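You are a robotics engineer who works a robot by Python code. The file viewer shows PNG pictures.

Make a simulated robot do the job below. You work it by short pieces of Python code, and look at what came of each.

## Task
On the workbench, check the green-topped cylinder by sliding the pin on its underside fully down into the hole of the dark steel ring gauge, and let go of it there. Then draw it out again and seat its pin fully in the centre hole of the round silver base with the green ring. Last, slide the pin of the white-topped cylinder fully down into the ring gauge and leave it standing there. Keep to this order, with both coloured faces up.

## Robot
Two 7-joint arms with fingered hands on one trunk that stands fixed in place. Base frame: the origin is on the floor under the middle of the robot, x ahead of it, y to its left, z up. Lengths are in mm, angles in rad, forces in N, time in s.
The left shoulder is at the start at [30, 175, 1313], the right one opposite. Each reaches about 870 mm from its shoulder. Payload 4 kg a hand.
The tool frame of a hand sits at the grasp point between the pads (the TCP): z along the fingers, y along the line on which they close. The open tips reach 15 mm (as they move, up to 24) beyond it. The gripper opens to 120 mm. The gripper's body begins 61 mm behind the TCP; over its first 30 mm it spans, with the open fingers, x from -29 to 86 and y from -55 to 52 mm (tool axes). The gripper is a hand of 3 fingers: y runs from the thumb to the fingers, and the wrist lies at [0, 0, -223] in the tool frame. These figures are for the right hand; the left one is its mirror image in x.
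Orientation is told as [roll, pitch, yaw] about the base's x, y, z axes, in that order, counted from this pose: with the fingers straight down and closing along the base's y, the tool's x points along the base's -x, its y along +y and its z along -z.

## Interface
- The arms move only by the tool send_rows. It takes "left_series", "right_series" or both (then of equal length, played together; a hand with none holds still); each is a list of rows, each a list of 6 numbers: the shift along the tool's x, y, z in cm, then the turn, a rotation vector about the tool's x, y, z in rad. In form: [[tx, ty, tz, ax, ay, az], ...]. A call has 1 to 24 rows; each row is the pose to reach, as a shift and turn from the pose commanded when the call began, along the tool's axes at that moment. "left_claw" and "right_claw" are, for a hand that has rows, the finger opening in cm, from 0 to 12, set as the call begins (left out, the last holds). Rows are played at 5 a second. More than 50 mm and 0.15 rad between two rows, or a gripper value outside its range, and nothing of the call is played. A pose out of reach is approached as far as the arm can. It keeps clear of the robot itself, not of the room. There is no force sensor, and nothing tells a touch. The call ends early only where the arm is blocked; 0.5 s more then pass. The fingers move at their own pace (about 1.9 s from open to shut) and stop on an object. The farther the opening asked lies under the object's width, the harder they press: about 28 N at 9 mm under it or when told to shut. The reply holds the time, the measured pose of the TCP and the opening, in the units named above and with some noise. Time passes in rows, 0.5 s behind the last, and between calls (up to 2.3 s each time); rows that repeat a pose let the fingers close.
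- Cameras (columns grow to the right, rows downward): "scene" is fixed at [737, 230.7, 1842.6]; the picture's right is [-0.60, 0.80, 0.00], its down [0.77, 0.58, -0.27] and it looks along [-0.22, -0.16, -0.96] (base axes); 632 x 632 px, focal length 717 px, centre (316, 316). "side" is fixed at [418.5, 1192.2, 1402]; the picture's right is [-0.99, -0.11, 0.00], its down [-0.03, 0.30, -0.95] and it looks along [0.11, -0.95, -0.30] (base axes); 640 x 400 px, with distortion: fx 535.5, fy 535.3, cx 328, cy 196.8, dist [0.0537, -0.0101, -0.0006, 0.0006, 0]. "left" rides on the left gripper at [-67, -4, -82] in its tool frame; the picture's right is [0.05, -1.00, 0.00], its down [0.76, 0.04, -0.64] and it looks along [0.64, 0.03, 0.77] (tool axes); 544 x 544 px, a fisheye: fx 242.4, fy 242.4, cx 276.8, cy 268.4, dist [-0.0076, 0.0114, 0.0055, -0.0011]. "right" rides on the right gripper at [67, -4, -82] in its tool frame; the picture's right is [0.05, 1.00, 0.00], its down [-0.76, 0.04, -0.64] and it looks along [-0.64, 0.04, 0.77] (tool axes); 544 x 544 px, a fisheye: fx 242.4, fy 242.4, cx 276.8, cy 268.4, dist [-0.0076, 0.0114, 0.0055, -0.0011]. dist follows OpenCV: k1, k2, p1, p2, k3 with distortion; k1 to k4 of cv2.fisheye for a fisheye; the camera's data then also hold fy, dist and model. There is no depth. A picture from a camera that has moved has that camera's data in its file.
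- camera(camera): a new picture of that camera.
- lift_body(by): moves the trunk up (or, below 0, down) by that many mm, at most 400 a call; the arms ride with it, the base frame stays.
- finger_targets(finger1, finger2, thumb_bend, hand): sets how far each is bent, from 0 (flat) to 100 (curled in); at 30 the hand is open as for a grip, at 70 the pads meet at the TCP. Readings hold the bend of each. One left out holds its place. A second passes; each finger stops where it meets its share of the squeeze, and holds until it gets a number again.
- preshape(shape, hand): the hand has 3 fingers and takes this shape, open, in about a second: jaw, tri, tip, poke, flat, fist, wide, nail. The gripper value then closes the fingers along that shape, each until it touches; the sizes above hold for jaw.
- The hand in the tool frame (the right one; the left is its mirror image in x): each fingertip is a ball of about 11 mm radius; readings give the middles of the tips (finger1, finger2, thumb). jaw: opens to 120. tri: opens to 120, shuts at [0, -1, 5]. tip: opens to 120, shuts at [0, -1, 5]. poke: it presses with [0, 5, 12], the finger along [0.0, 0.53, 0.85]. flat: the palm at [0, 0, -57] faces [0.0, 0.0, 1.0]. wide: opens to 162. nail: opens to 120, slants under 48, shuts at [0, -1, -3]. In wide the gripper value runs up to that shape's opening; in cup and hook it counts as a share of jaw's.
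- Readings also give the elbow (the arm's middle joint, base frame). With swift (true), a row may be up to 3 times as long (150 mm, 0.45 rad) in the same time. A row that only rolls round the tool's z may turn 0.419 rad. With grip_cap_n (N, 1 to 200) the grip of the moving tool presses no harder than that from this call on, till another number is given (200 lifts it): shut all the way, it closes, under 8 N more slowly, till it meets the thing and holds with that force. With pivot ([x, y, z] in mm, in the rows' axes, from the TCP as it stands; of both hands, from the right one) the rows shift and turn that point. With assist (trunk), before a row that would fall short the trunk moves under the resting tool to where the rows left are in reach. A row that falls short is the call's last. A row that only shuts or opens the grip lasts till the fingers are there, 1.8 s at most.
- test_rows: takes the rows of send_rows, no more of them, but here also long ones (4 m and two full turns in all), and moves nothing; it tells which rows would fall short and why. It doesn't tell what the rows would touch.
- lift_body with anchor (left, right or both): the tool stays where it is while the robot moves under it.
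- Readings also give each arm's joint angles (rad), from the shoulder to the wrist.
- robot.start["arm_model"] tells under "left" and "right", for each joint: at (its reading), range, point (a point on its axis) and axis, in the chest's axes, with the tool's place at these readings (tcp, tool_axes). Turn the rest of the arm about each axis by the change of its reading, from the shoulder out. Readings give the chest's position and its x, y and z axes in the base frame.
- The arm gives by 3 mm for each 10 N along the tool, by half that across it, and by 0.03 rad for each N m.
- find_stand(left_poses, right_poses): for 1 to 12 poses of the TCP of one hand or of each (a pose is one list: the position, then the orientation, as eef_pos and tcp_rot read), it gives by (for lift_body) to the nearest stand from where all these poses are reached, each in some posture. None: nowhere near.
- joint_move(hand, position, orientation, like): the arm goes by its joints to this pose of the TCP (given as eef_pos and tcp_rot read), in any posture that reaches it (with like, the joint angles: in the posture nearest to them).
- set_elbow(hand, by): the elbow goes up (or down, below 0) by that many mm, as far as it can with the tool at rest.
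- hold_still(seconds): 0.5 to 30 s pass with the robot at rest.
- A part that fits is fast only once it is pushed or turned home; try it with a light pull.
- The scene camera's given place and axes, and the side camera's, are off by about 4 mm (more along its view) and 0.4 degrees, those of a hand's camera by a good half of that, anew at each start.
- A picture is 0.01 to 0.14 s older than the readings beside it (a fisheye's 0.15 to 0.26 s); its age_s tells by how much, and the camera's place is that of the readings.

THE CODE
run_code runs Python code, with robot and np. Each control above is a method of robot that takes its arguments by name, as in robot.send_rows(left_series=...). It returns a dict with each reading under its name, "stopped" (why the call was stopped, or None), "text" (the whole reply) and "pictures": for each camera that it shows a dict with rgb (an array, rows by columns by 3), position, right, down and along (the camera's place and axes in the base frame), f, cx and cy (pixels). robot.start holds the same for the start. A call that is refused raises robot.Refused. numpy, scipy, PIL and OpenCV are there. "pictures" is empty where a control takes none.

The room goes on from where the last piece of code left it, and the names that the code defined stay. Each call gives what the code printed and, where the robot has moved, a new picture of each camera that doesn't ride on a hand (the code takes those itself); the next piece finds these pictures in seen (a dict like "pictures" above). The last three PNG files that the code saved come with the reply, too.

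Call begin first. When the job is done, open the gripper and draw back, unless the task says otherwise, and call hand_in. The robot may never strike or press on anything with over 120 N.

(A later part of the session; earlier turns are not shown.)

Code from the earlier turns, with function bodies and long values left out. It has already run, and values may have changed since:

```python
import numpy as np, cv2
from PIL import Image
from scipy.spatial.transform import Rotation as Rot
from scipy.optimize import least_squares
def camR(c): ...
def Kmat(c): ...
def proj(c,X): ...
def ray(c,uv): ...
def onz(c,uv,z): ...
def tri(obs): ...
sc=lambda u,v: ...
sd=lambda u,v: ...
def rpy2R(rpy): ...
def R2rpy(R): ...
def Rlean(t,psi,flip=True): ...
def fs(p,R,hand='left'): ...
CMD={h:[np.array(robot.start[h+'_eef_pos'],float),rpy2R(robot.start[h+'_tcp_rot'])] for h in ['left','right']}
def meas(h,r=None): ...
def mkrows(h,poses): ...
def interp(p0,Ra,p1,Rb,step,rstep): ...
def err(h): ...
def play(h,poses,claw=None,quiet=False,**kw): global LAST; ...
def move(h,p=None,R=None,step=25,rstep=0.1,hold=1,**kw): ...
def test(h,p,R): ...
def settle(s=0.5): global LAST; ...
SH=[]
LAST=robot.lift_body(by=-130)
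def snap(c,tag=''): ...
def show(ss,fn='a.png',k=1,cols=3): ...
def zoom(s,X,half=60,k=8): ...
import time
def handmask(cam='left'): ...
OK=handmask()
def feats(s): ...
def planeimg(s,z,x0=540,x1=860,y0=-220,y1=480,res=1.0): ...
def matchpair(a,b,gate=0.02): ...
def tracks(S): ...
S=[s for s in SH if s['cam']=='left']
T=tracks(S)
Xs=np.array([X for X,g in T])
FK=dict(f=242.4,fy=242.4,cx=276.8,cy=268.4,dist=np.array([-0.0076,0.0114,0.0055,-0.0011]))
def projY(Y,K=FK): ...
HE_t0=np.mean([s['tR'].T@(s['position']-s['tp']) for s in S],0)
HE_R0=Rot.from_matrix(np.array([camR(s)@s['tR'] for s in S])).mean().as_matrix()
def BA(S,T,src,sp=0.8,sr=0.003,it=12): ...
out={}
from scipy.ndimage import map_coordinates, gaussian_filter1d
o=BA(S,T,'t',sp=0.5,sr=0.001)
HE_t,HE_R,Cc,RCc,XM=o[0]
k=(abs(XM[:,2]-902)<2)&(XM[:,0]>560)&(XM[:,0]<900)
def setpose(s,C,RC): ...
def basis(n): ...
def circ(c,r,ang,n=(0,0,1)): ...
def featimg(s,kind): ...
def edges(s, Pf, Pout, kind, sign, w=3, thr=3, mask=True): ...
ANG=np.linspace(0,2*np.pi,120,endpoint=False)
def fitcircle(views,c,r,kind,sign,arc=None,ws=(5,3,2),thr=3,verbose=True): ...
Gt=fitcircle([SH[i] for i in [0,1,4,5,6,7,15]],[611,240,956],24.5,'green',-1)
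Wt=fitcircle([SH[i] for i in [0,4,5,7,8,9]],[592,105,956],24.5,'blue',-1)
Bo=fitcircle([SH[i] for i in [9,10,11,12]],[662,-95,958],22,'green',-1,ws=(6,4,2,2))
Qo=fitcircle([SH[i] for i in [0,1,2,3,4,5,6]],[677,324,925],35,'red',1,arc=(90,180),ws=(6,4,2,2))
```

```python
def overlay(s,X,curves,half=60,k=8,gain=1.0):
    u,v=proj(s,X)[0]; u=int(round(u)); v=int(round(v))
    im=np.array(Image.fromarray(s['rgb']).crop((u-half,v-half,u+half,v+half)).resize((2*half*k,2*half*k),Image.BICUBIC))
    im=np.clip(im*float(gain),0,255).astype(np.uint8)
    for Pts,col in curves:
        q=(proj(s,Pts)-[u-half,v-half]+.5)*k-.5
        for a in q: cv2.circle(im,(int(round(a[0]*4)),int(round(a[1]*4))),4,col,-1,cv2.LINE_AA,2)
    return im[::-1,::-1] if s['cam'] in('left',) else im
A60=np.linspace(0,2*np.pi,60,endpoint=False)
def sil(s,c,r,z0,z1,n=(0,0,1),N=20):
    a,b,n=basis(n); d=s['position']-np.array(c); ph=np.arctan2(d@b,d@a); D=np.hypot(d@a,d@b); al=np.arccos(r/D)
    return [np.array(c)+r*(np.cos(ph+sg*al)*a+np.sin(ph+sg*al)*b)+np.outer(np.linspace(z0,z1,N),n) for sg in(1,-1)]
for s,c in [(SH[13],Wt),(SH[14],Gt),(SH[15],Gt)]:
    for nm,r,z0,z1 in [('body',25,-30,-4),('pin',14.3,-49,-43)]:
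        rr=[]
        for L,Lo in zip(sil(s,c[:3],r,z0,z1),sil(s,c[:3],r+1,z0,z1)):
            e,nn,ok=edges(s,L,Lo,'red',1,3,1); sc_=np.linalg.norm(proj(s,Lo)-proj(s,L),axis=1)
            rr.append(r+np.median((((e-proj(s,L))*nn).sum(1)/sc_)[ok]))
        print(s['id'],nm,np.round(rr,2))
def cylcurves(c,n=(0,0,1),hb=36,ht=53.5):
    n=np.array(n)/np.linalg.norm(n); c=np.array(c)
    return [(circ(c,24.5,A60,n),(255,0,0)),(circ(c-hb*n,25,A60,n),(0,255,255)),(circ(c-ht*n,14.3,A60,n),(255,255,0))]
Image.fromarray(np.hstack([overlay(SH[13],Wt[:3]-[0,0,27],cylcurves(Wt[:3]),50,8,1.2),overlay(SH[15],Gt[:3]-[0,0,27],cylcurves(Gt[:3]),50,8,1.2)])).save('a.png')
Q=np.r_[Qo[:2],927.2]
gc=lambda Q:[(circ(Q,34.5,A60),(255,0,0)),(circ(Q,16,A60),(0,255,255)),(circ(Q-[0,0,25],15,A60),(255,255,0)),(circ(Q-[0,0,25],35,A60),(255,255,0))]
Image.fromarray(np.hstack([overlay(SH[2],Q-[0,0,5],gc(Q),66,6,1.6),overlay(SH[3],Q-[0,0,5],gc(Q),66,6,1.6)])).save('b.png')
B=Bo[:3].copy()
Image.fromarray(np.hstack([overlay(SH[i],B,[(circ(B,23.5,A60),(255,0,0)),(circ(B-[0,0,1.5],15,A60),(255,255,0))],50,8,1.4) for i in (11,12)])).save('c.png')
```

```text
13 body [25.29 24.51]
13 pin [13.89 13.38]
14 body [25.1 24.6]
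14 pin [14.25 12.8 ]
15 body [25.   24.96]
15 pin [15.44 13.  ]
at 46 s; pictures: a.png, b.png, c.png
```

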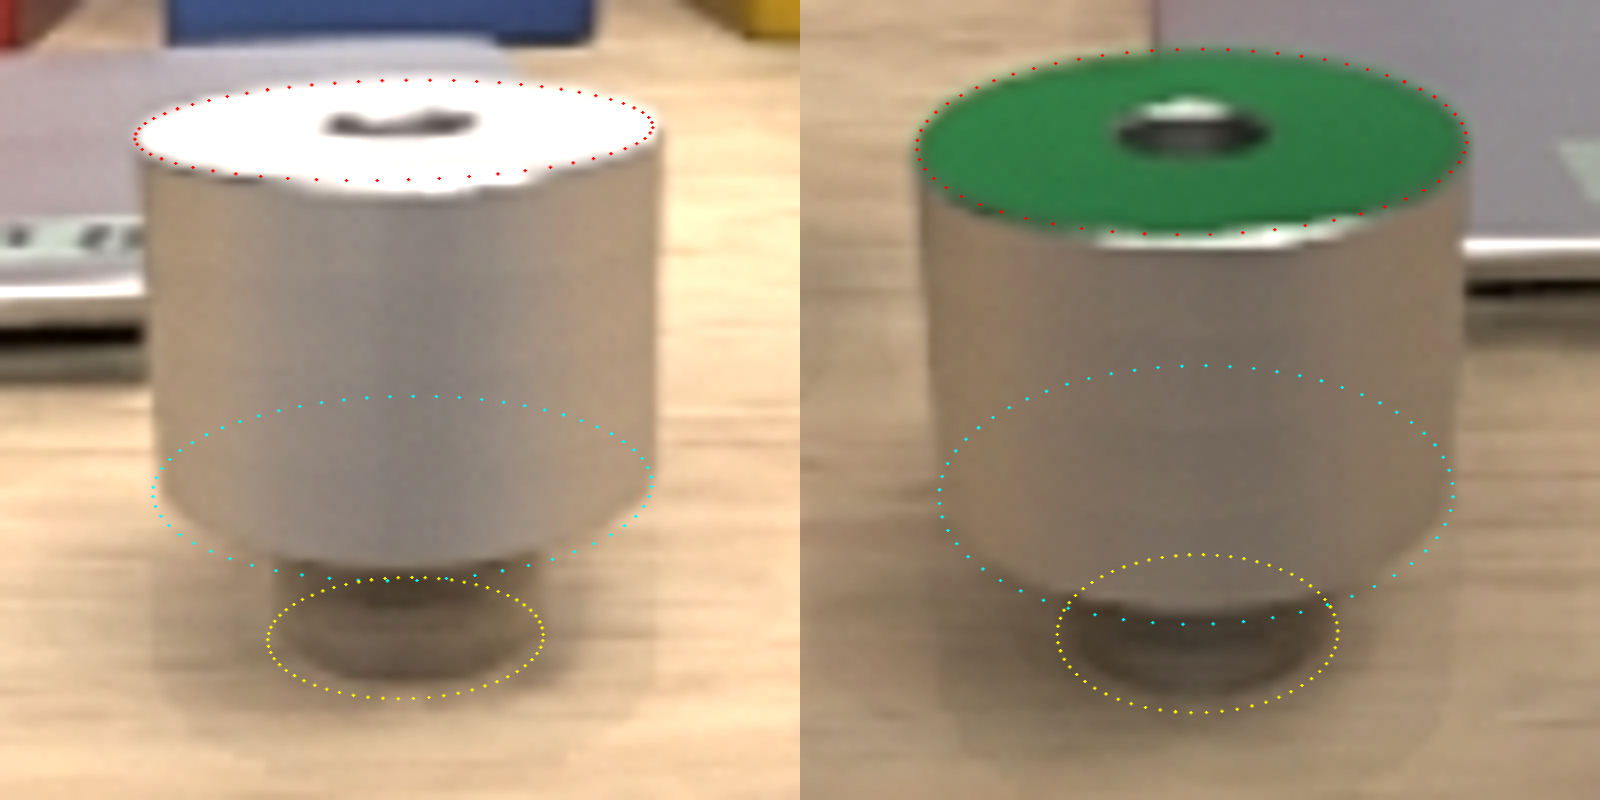

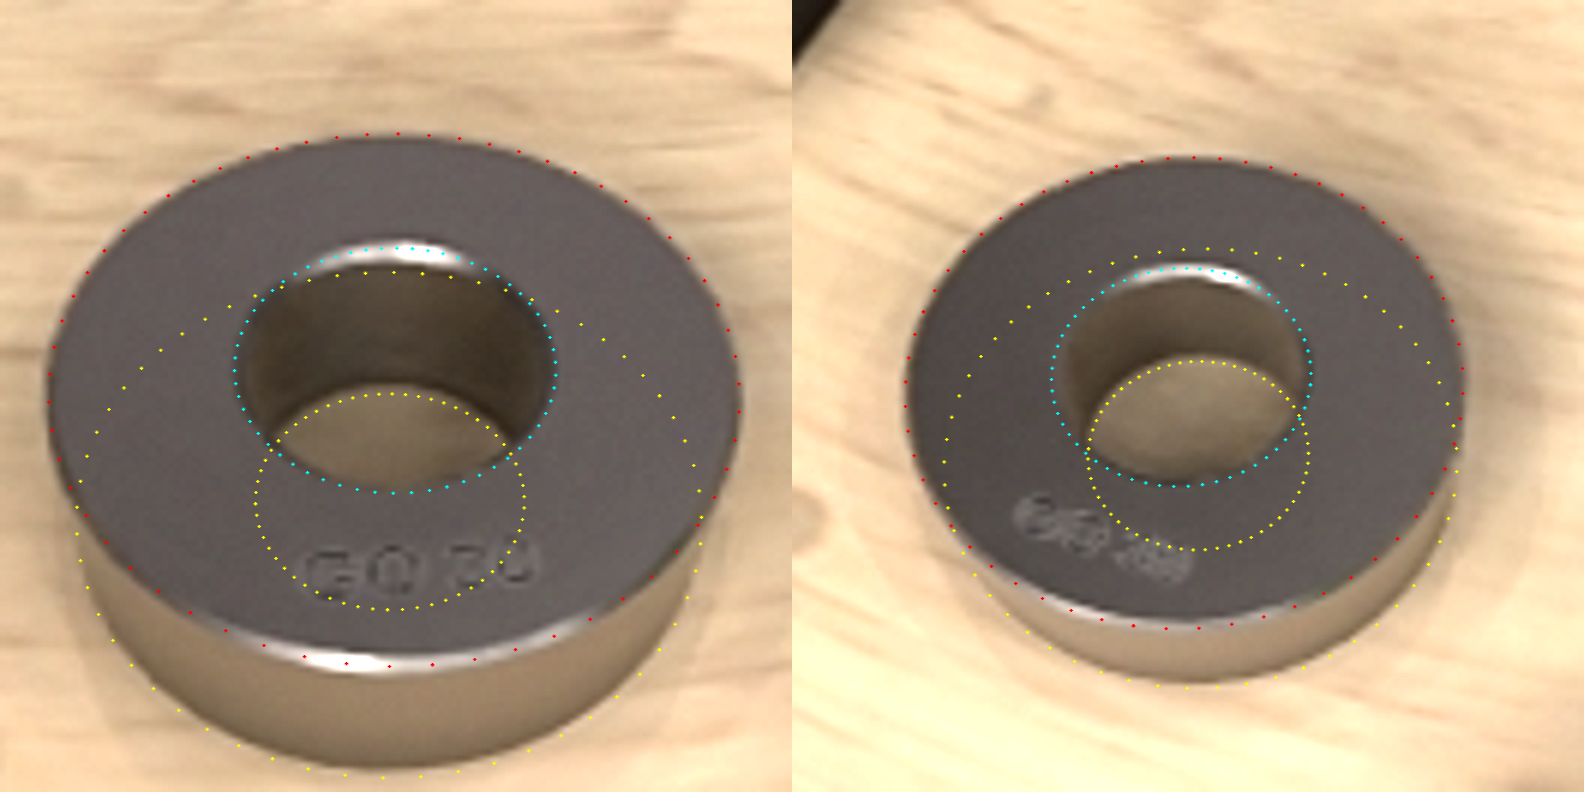

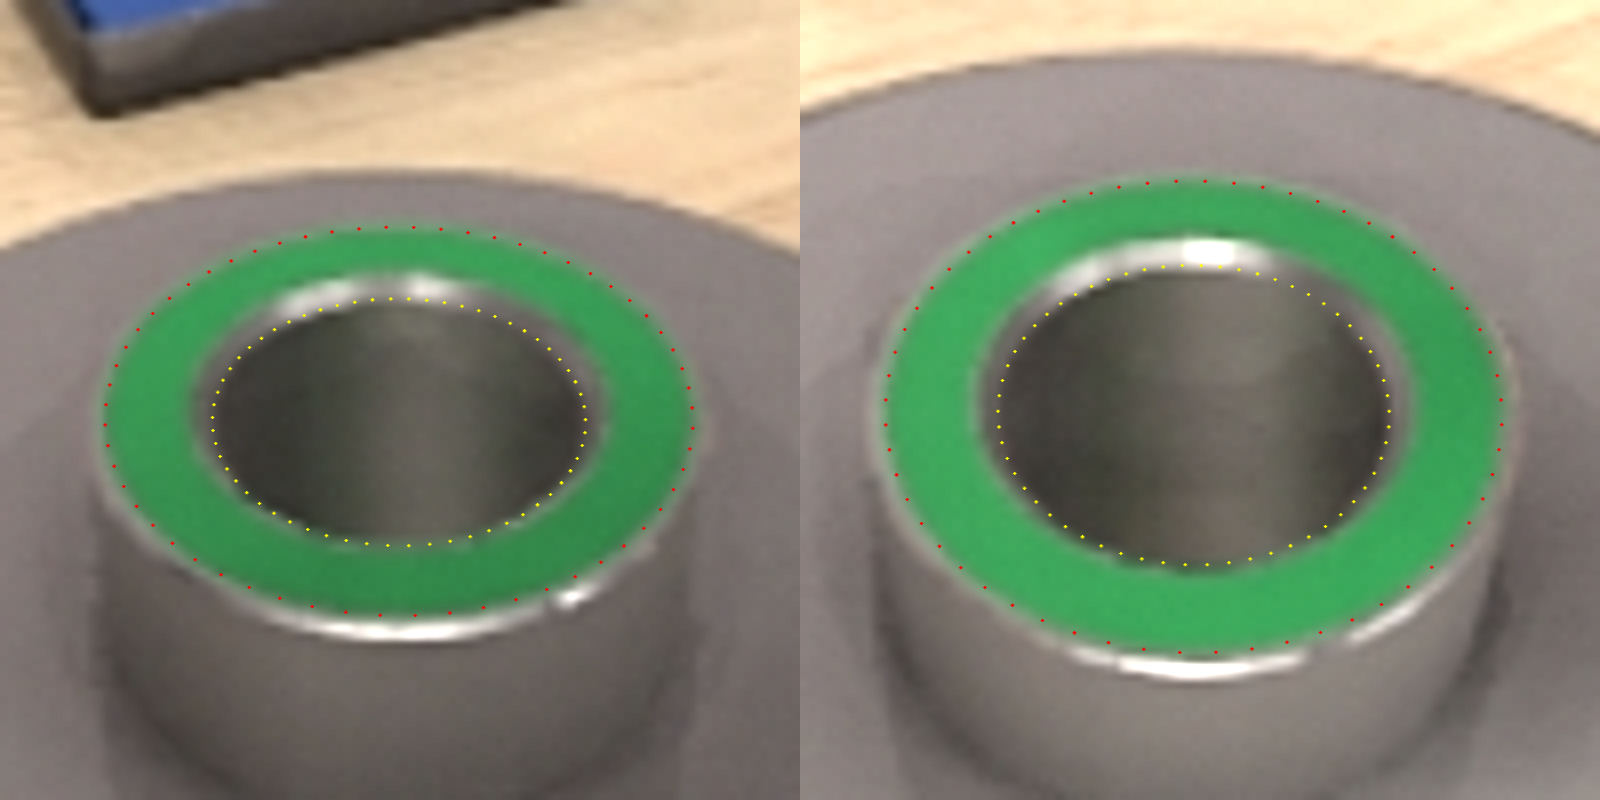

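```python
move('left',[525,235.3,975],Rlean(22,0))
ss=[]
for w in [9,7,5,4.2,8]:
    move('left',claw=w,hold=2,quiet=True); settle()
    ft=np.array(LAST['left_fingertips']); print(w,LAST['left_gripper_width'],ft.tolist(),(ft@CMD['left'][1].T).round(1).tolist()); ss.append(snap('left'))
show([ss[1],ss[2],ss[4]],'a.png')
```

```text
left t 47.4 pos [525.6, 235.9, 975.9] err [0.6 0.6 0.9] mrad [-1.86  2.97  2.85] w 120.0 chest z 1182.0
9 88.9 [[-14.9, 54.7, 4.7], [15.1, 54.7, 5.4], [0.0, -57.4, 3.2]] [[-12.1, -54.7, -9.9], [16.0, -54.7, 0.6], [1.2, 57.4, -3.0]]
7 69.0 [[-14.8, 45.2, 4.8], [14.8, 44.9, 5.0], [0.0, -45.9, 3.0]] [[-11.9, -45.2, -10.0], [15.6, -44.9, 0.9], [1.1, 45.9, -2.8]]
5 50.4 [[-14.7, 36.1, 5.1], [14.8, 35.5, 4.7], [-0.3, -36.1, 2.9]] [[-11.7, -36.1, -10.2], [15.5, -35.5, 1.2], [0.8, 36.1, -2.8]]
4.2 42.0 [[-15.2, 31.2, 4.5], [15.2, 31.4, 4.5], [-0.1, -32.9, 1.9]] [[-12.4, -31.2, -9.9], [15.8, -31.4, 1.5], [0.6, 32.9, -1.8]]
8 80.1 [[-15.2, 49.1, 5.8], [15.2, 50.3, 4.5], [-0.3, -51.8, 2.9]] [[-11.9, -49.1, -11.1], [15.8, -50.3, 1.5], [0.8, 51.8, -2.8]]
at 57 s; pictures: scene, side, a.png
```

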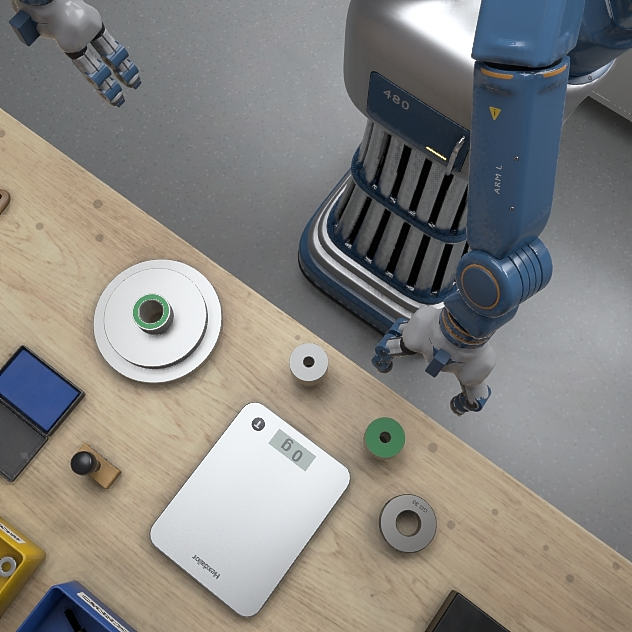

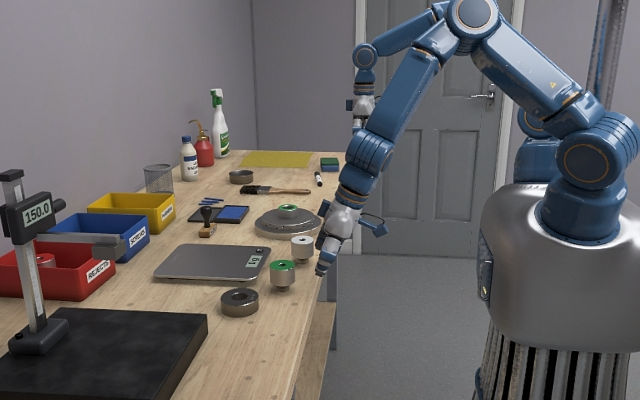

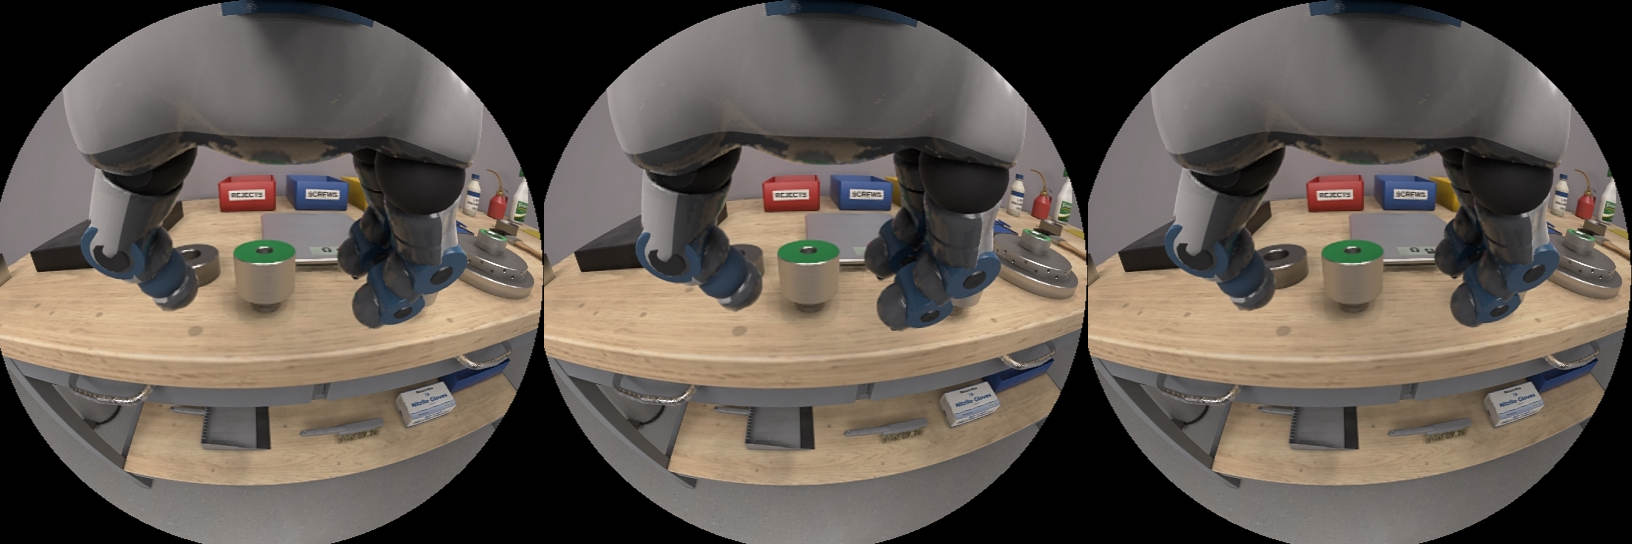

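```python
_snap=snap
def snapL(tag=''):
    s=_snap('left',tag); setpose(s,s['tp']+s['tR']@HE_t,HE_R@s['tR'].T); return s
def fitcyl(s,c,n=(0,0,1),kind='green',R=24.42,tilt=True,ws=(6,3,2),mask=None,inner=True):
    # pose of the top face in the picture's base frame; returns centre, axis
    x=np.r_[c,n[0]/n[2]*100,n[1]/n[2]*100].astype(float)
    N=lambda x:np.array([x[3]/100,x[4]/100,1])/np.linalg.norm([x[3]/100,x[4]/100,1])
    for w in ws:
        D=[]
        for r,sg in [(R,-1)]+([(7.55,1)] if inner and w<=3 else []):
            e,nn,ok=edges(s,circ(x[:3],r,ANG,N(x)),circ(x[:3],r+.5,ANG,N(x)),kind,sg,w,3,mask)
            if r<10: ok[1::3]=False; ok[2::3]=False
            D.append((r,e[ok],nn[ok],ANG[ok]))
        f=lambda x:np.concatenate([((proj(s,circ(x[:3]+(0.2*N(x) if r<10 else 0),r,a,N(x)))-e)*nn).sum(1) for r,e,nn,a in D]+[(x[3:]-[n[0]/n[2]*100,n[1]/n[2]*100])*(0.001 if tilt else 3)])
        o=least_squares(f,x,loss='cauchy' if tilt else 'soft_l1',f_scale=0.3); x=o.x
    return x[:3],N(x),np.median(abs(o.fun))
RG=Rlean(22,0)
G=Gt[:3].copy()
gp=G+[-1.6,1.0,-9.5]
move('left',[560,236,1000],RG,hold=0)
move('left',gp+[0,0,45],RG); settle(); s=snapL(); print(fitcyl(s,G),fitcyl(s,G,tilt=False))
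move('left',gp+[0,0,0],RG,step=8); settle(); s=snapL(); print(fitcyl(s,G),fitcyl(s,G,tilt=False))
c,n,_=fitcyl(s,G,tilt=False); print('cyl - tcp',c-s['tp'],(np.array(LAST['left_fingertips'])@s['tR'].T+s['tp']-c))
Image.fromarray(overlay(s,c-[0,0,15],cylcurves(c,hb=35),140,4)).save('a.png')
```

```text
left t 58.2 pos [559.7, 235.4, 1000.6] err [-0.3 -0.6  0.6] mrad [-0.01  4.97  2.59] w 80.1 chest z 1182.0
left t 59.5 pos [611.4, 235.6, 993.9] err [ 1.51 -0.68  2.56] mrad [-0.93  0.97  4.22] w 80.1 chest z 1182.0
(array([611.67, 235.23, 955.96]), array([0., 0., 1.]), np.float64(0.11440632495699687)) (array([611.69, 235.23, 955.95]), array([0., 0., 1.]), np.float64(0.11871619366331254))
left t 62.0 pos [609.4, 236.2, 948.6] err [-0.49 -0.08  2.26] mrad [-0.93  0.97  4.22] w 80.1 chest z 1182.0
(array([611.3 , 235.38, 955.73]), array([-0., -0.,  1.]), np.float64(0.11791936268620631)) (array([611.27, 235.38, 955.75]), array([-0., -0.,  1.]), np.float64(0.12111222227473843))
cyl - tcp [ 1.77 -0.82  7.15] [[-13.49 -48.34 -18.16]
 [ 14.22 -49.41  -5.59]
 [ -1.18  52.62 -10.  ]]
at 63 s; pictures: scene, side, a.png
```

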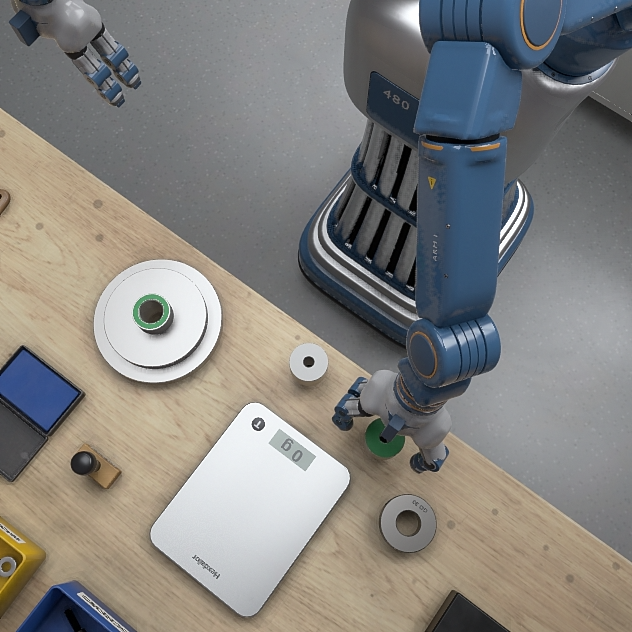

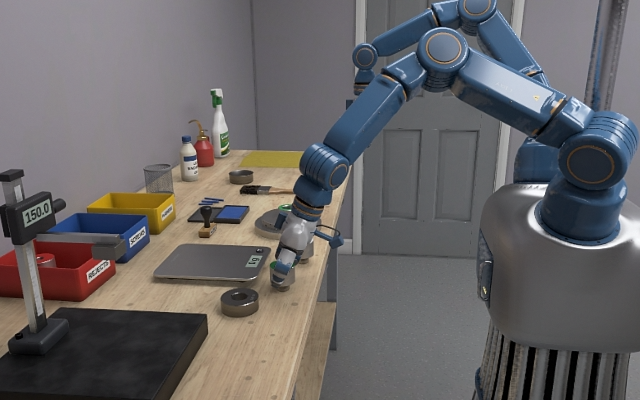

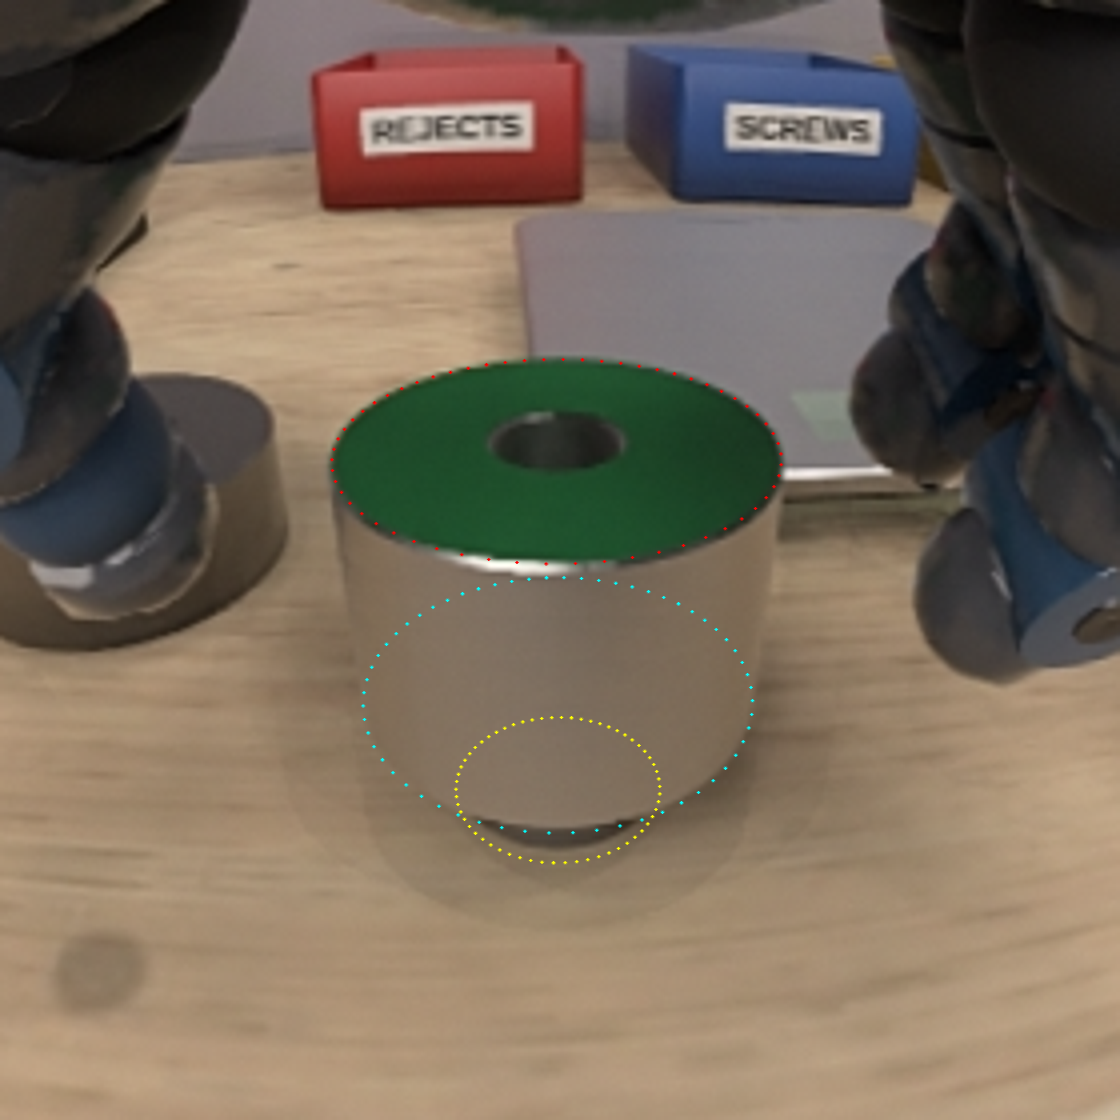

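```python
np.set_printoptions(precision=2,suppress=True,linewidth=160)
def rep(s,c,n,med=None,tag=''):
    print(tag,'top',c,'tilt mrad',n[:2]*1000,'tip',c-53.5*n,'in tool',s['tR'].T@(c-s['tp']),'med',None if med is None else round(med,2))
move('left',CMD['left'][0]+[0.1,0.2,-2.5],claw=5.8,hold=3); settle()
s=snapL(); c,n,m=fitcyl(s,G); rep(s,c,n,m); print(np.array(LAST['left_fingertips'])@s['tR'].T+s['tp']-c)
move('left',claw=0,hold=8,grip_cap_n=6); settle()
s=snapL(); c,n,m=fitcyl(s,G); rep(s,c,n,m); print(np.array(LAST['left_fingertips'])@s['tR'].T+s['tp']-c, LAST['left_bend'])
Image.fromarray(overlay(s,c-[0,0,15],cylcurves(c,n,hb=35),140,4)).save('a.png')
```

```text
left t 63.8 pos [609.9, 235.6, 945.4] err [-0.09 -0.88  1.56] mrad [-0.93  0.97  4.22] w 54.1 chest z 1182.0
 top [611.37 234.34 955.83] tilt mrad [-0.76 -0.7 ] tip [611.41 234.38 902.33] in tool [ 5.17  1.17 -9.17] med 0.12
[[-13.29 -37.6  -20.55]
 [ 14.56 -37.47  -9.65]
 [ -0.27  41.26 -13.09]]
left t 67.0 pos [610.0, 235.7, 945.3] err [ 0.01 -0.78  1.46] mrad [-0.93  0.97  4.22] w 42.7 chest z 1182.0
 top [611.07 233.27 956.16] tilt mrad [ -2.85 -19.76] tip [611.22 234.33 902.68] in tool [ 5.04  2.44 -9.68] med 0.12
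[[-13.48 -29.23 -21.17]
 [ 14.85 -28.4   -9.87]
 [ -0.44  35.33 -13.6 ]] [56.0, 56.0, 56.0]
at 68 s; pictures: scene, side, a.png
```

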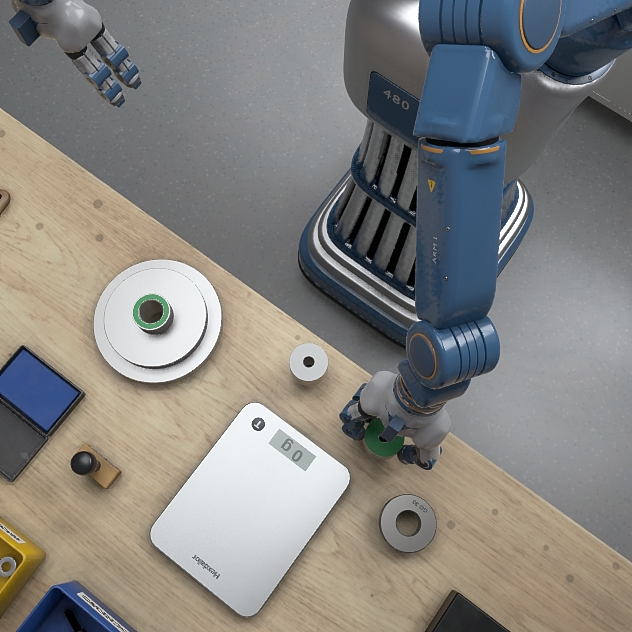

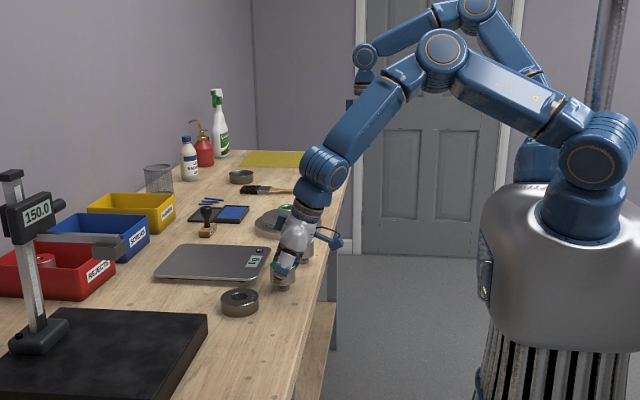

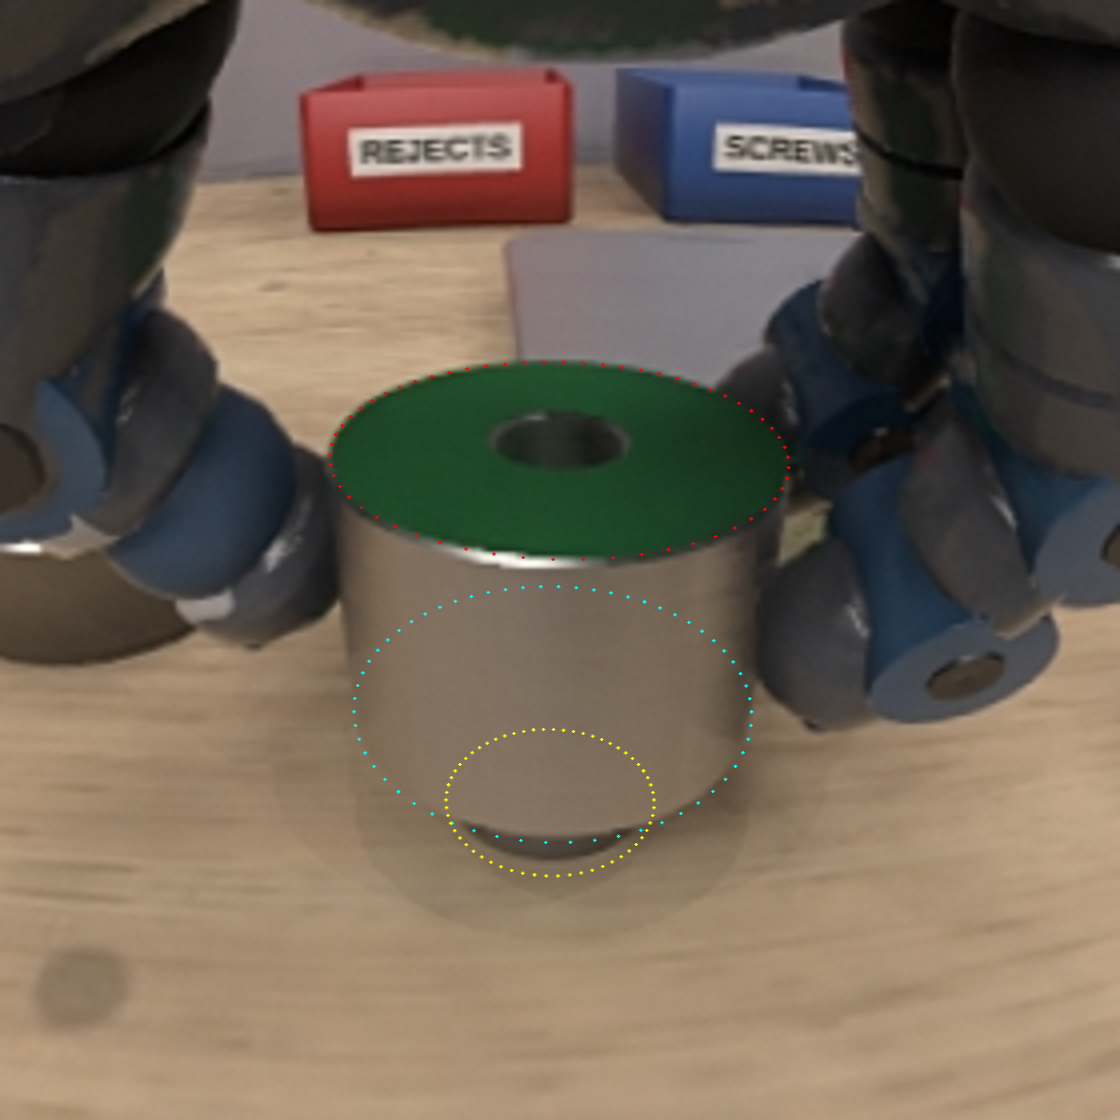

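```python
def heldfit(kind='green',R=24.42,tag=''):
    global HC,HN
    s=snapL(tag); c,n,m=fitcyl(s,s['tp']+s['tR']@HC,s['tR']@HN,kind=kind,R=R,inner=(kind=='green')); rep(s,c,n,m,tag)
    HC=s['tR'].T@(c-s['tp']); HN=s['tR'].T@n
    return s,c,n
HC=s['tR'].T@(c-s['tp']); HN=s['tR'].T@n
move('left',claw=0,hold=4,grip_cap_n=22); settle(); s,c,n=heldfit(tag='firm')
move('left',CMD['left'][0]+[0,0,8],step=3); settle(); s,c,n=heldfit(tag='up8')
settle(1.5); s,c,n=heldfit(tag='later')
print(np.array(LAST['left_fingertips'])@s['tR'].T+s['tp']-c, LAST['left_bend'])
Image.fromarray(overlay(s,c-[0,0,15],cylcurves(c,n,hb=35),140,4)).save('a.png')
```

```text
left t 68.6 pos [610.0, 236.0, 945.1] err [ 0.01 -0.48  1.26] mrad [-0.93  1.97  4.22] w 40.7 chest z 1182.0
firm top [609.55 234.07 956.7 ] tilt mrad [-19.22 -14.8 ] tip [610.57 234.86 903.22] in tool [  4.73   2.95 -10.06] med 0.12
left t 70.1 pos [609.3, 236.8, 953.8] err [-0.69  0.32  1.96] mrad [-0.93  1.97  4.22] w 40.4 chest z 1182.0
up8 top [609.91 233.66 964.85] tilt mrad [-30.55 -18.92] tip [611.54 234.68 911.39] in tool [  4.67   2.95 -10.03] med 0.12
later top [609.83 232.99 965.51] tilt mrad [-27.83 -18.52] tip [611.31 233.98 912.04] in tool [  4.62   2.92 -10.12] med 0.13
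[[-13.56 -28.36 -21.76]
 [ 16.   -28.52 -10.32]
 [  0.18  34.11 -13.5 ]] [56.0, 57.0, 56.0]
at 72 s; pictures: scene, side, a.png
```

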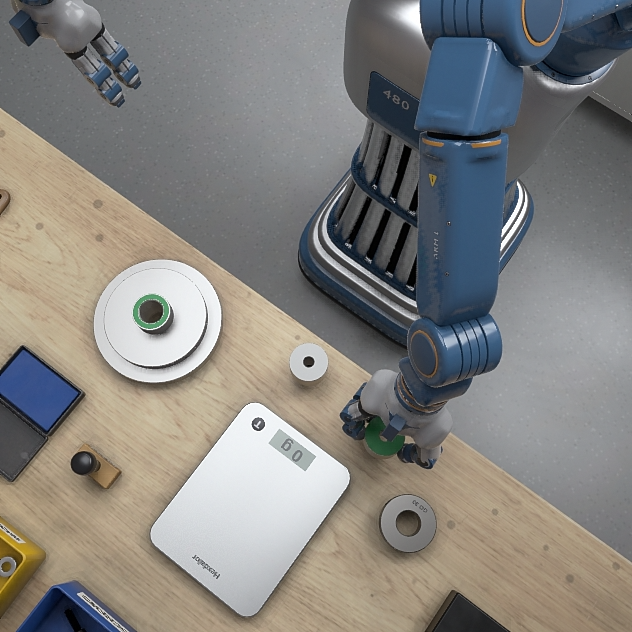

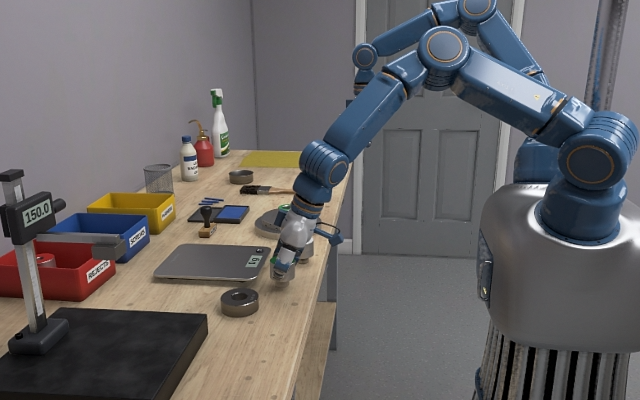

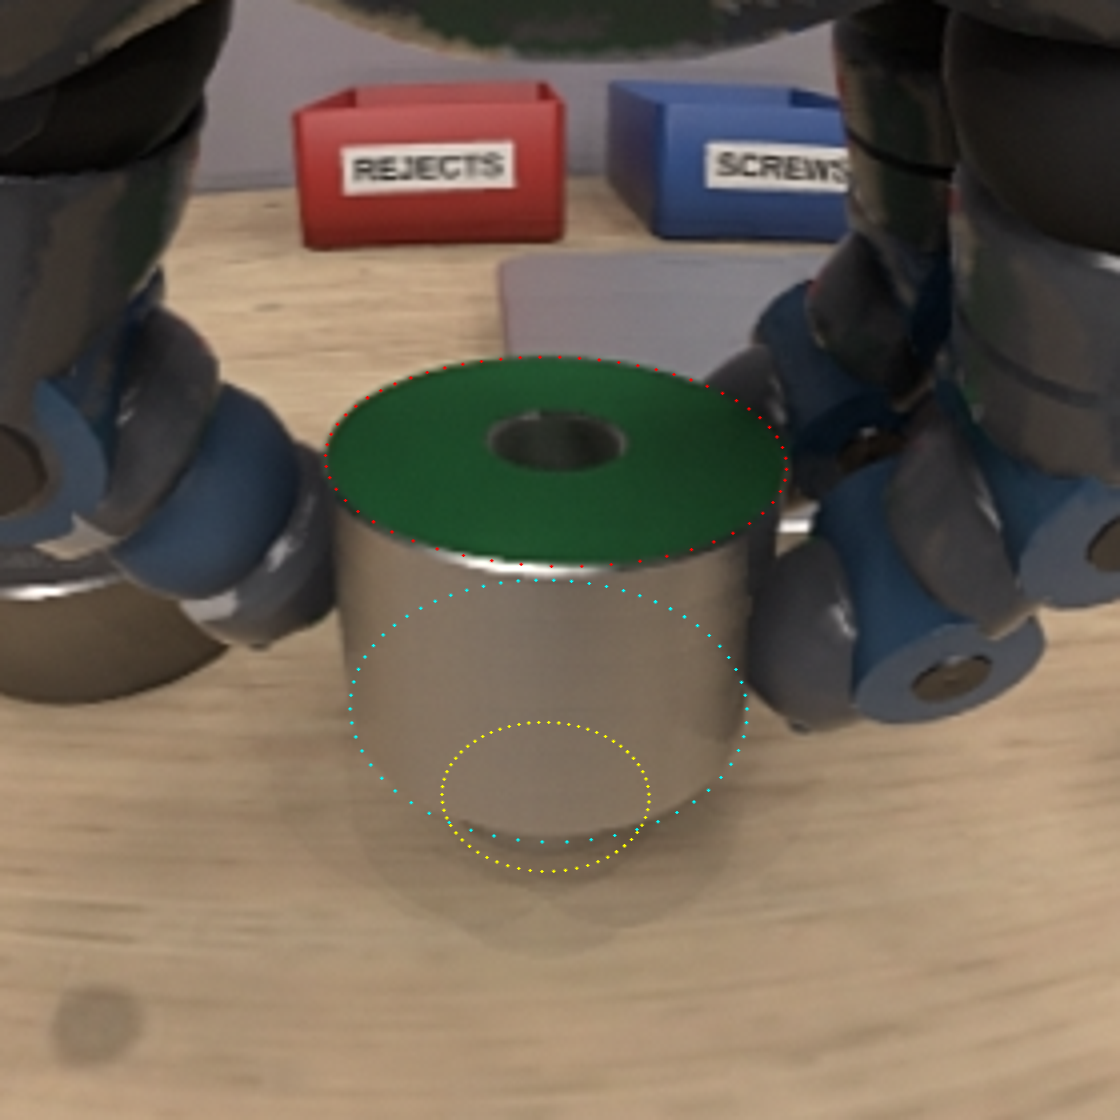

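```python
# map of descriptors
MD=[];MX=[]
for (X0_,g),X in zip(T,XM):
    e=max(np.linalg.norm(proj(S[i],X)[0]-uv) for i,uv in g)
    if e>0.8: continue
    if np.hypot(*(X[:2]-Gt[:2]))<35 and X[2]>895: continue
    for i,uv in g:
        j=np.argmin(np.abs(S[i]['kp']-uv).sum(1)); MD.append(S[i]['de'][j]); MX.append(X)
MD=np.array(MD); MX=np.array(MX); print(len(MD))
def localize(s,verbose=True):
    feats(s); C0=s['position'].copy(); RC0=camR(s)
    u=proj(s,MX); Xo=[];Uo=[]
    for kp,de in zip(s['kp'],s['de']):
        k=np.nonzero(np.abs(u-kp).max(1)<5)[0]
        if len(k):
            d=np.linalg.norm(MD[k]-de,axis=1)
            if d.min()<260: Xo.append(MX[k[d.argmin()]]); Uo.append(kp)
    Xo=np.array(Xo);Uo=np.array(Uo); x=np.zeros(6)
    pe=lambda x:projY((Xo-C0-x[:3])@(Rot.from_rotvec(x[3:]/1000).as_matrix()@RC0).T)-Uo
    for c in [2,1,0.5,0.35,0.35]:
        w=1/np.sqrt(1+(np.linalg.norm(pe(x),axis=1)/c)**2)
        o=least_squares(lambda x:np.r_[(pe(x)*w[:,None]/0.3).ravel(),x[:3]/0.7,x[3:]/1.2],x); x=o.x
    sd=np.sqrt(np.diag(np.linalg.inv(o.jac.T@o.jac)))
    setpose(s,C0+x[:3],Rot.from_rotvec(x[3:]/1000).as_matrix()@RC0)
    s['tR']=camR(s).T@HE_R; s['tp']=s['position']-s['tR']@HE_t
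    if verbose: print('  loc n',len(Xo),'inl',(np.linalg.norm(pe(x),axis=1)<0.7).sum(),'d',x,'sd',sd[:3],'tcp-cmd',s['tp']-s['cp'])
    return s
def heldfit(kind='green',R=24.42,tag=''):
    global HC,HN
    s=localize(snapL(tag)); c,n,m=fitcyl(s,s['tp']+s['tR']@HC,s['tR']@HN,kind=kind,R=R,inner=(kind=='green')); rep(s,c,n,m,tag)
    HC=s['tR'].T@(c-s['tp']); HN=s['tR'].T@n
    return s,c,n
def level(n):
    ax=np.cross(n,[0,0,1.]); return Rot.from_rotvec(ax/np.linalg.norm(ax)*np.arcsin(np.linalg.norm(ax))).as_matrix()
def goto_tip(s,c,n,target,dpsi=0,**kw):
    # move so that the pin tip comes to target with the axis upright
    dR=Rot.from_euler('z',dpsi,degrees=True).as_matrix()@level(n); tip=c-53.5*n
    newtp=np.array(target)+dR@(s['tp']-tip)
    return move('left',CMD['left'][0]+newtp-s['tp'],dR@CMD['left'][1],**kw)
s,c,n=heldfit(tag='start')
goto_tip(s,c,n,[611.5,235,950],step=12); settle(); s,c,n=heldfit(tag='up')
goto_tip(s,c,n,[Q[0]-30,Q[1],950],step=15); settle(); s,c,n=heldfit(tag='near')
Image.fromarray(overlay(s,c-[0,0,30],cylcurves(c,n,hb=35)+gc(Q)[:2],140,4,1.3)).save('a.png')
```

```text
2064
  loc n 108 inl 86 d [ 0.6   0.86 -0.45  0.06  1.24 -0.37] sd [0.05 0.06 0.06] tcp-cmd [-0.1   0.14  2.12]
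start top [610.48 233.71 965.02] tilt mrad [-27.8  -17.01] tip [611.96 234.62 911.55] in tool [  4.65   2.93 -10.05] med 0.13
left t 73.2 pos [610.3, 237.7, 992.7] err [-0.41  0.12  2.41] mrad [-1.71 -2.9   0.38] w 40.4 chest z 1182.0
  loc n 118 inl 99 d [-0.05  0.21  0.07 -0.26  0.19  1.32] sd [0.08 0.08 0.08] tcp-cmd [-0.38  0.21  1.45]
up top [ 611.32  235.06 1002.77] tilt mrad [-6.34 -3.33] tip [611.66 235.24 949.27] in tool [ 4.76  2.92 -9.93] med 0.12
left t 75.7 pos [647.4, 321.6, 992.6] err [1.5  0.09 1.58] mrad [ 3.46 -4.22  3.08] w 40.5 chest z 1182.0
  loc n 95 inl 75 d [-1.01  0.46  0.6  -1.13  1.7   0.23] sd [0.11 0.09 0.09] tcp-cmd [0.52 0.17 2.18]
near top [ 647.41  319.27 1004.24] tilt mrad [8.2  1.74] tip [646.97 319.18 950.74] in tool [ 4.73  2.6  -9.98] med 0.12
at 76 s; pictures: scene, side, a.png
```

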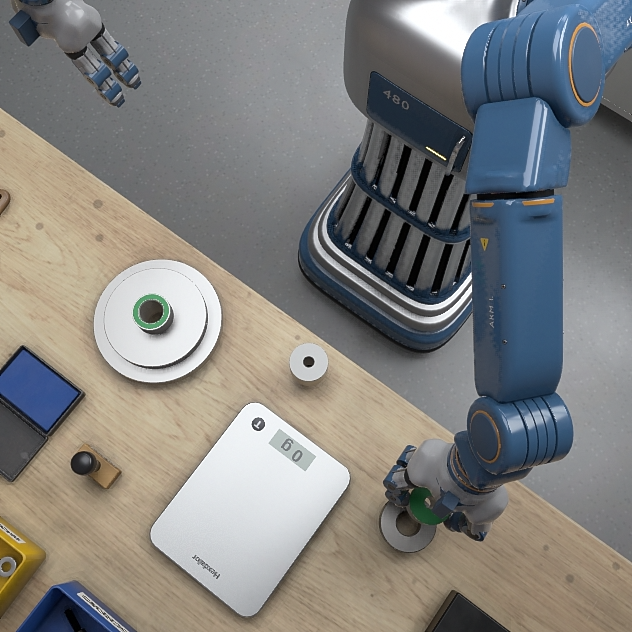

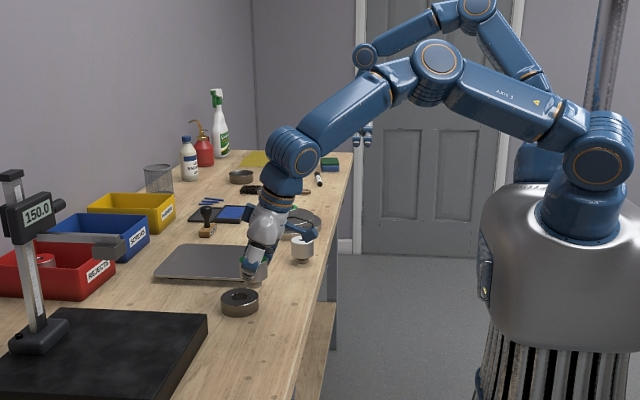

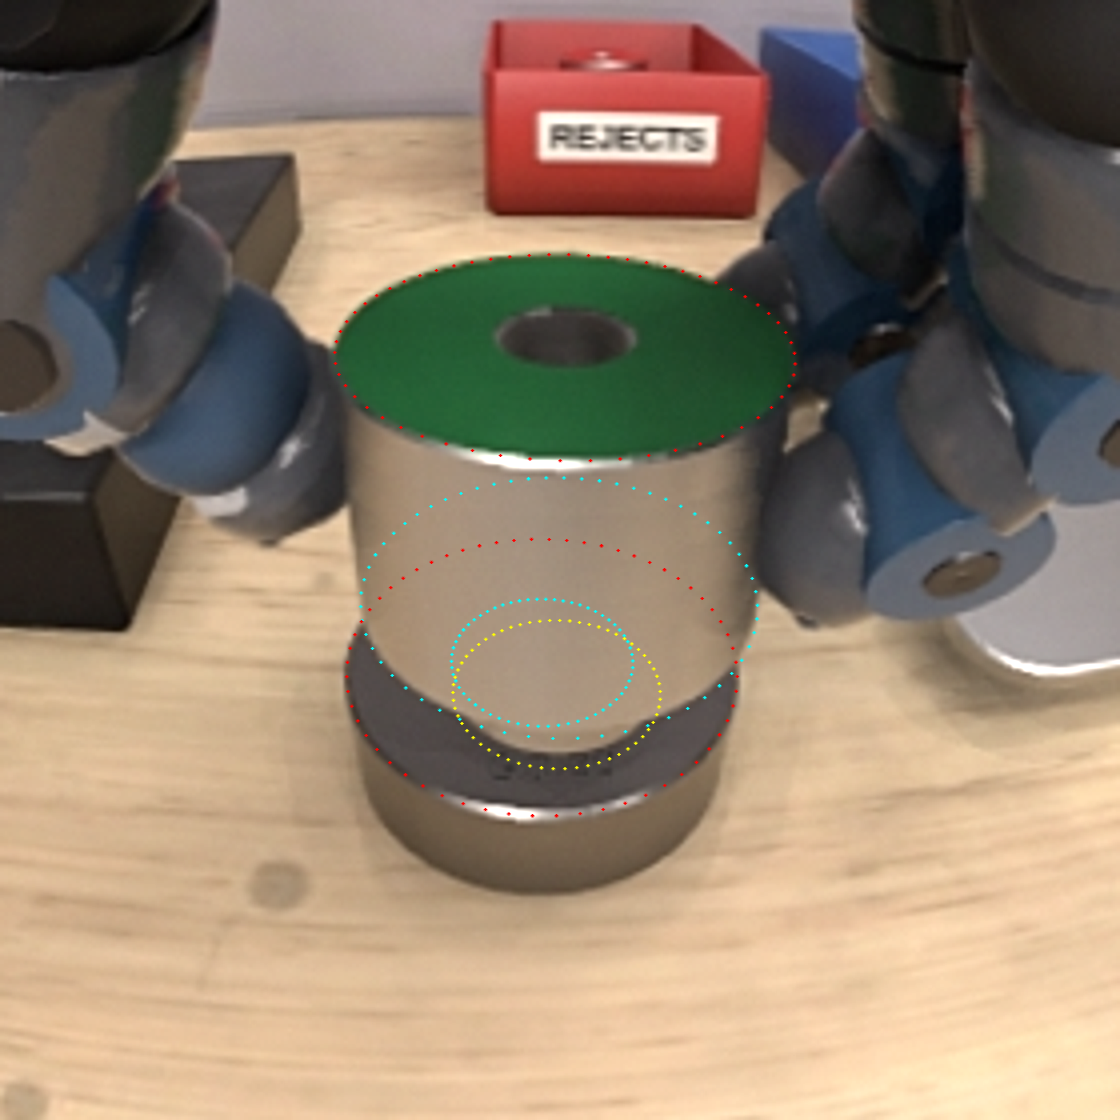

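```python
goto_tip(s,c,n,[Q[0],Q[1],940],step=10); settle(); s,c,n=heldfit(tag='940')
goto_tip(s,c,n,[Q[0],Q[1],930.5],step=4); settle(); s,c,n=heldfit(tag='930')
print('Q',Q)
Image.fromarray(overlay(s,c-[0,0,30],cylcurves(c,n,hb=35)+gc(Q)[:2],140,4,1.3)).save('a.png')
sd_=snap('side'); Image.fromarray(zoom(sd_,Q+[0,0,15],45,10)).save('b.png')
```

```text
left t 77.5 pos [674.2, 322.9, 981.6] err [-0.96  1.62  1.32] mrad [-0.11 -3.04  3.39] w 40.5 chest z 1182.0
  loc n 64 inl 43 d [ 1.18 -1.28 -0.37  0.8   0.6   1.45] sd [0.12 0.09 0.13] tcp-cmd [0.47 0.27 1.13]
940 top [676.53 319.19 992.48] tilt mrad [-0.57  6.24] tip [676.56 318.85 938.98] in tool [ 4.74  2.59 -9.99] med 0.13
left t 79.0 pos [675.6, 321.3, 973.4] err [0.39 0.12 1.58] mrad [-0.77  0.43  1.49] w 40.5 chest z 1182.0
  loc n 61 inl 44 d [ 0.07  0.12 -0.2  -0.28 -0.36 -0.18] sd [0.11 0.09 0.12] tcp-cmd [0.36 0.38 1.66]
930 top [676.42 319.11 984.57] tilt mrad [ 5.14 -1.35] tip [676.14 319.18 931.07] in tool [  4.66   2.59 -10.07] med 0.12
Q [676.58 319.02 927.2 ]
at 80 s; pictures: scene, side, a.png, b.png
```

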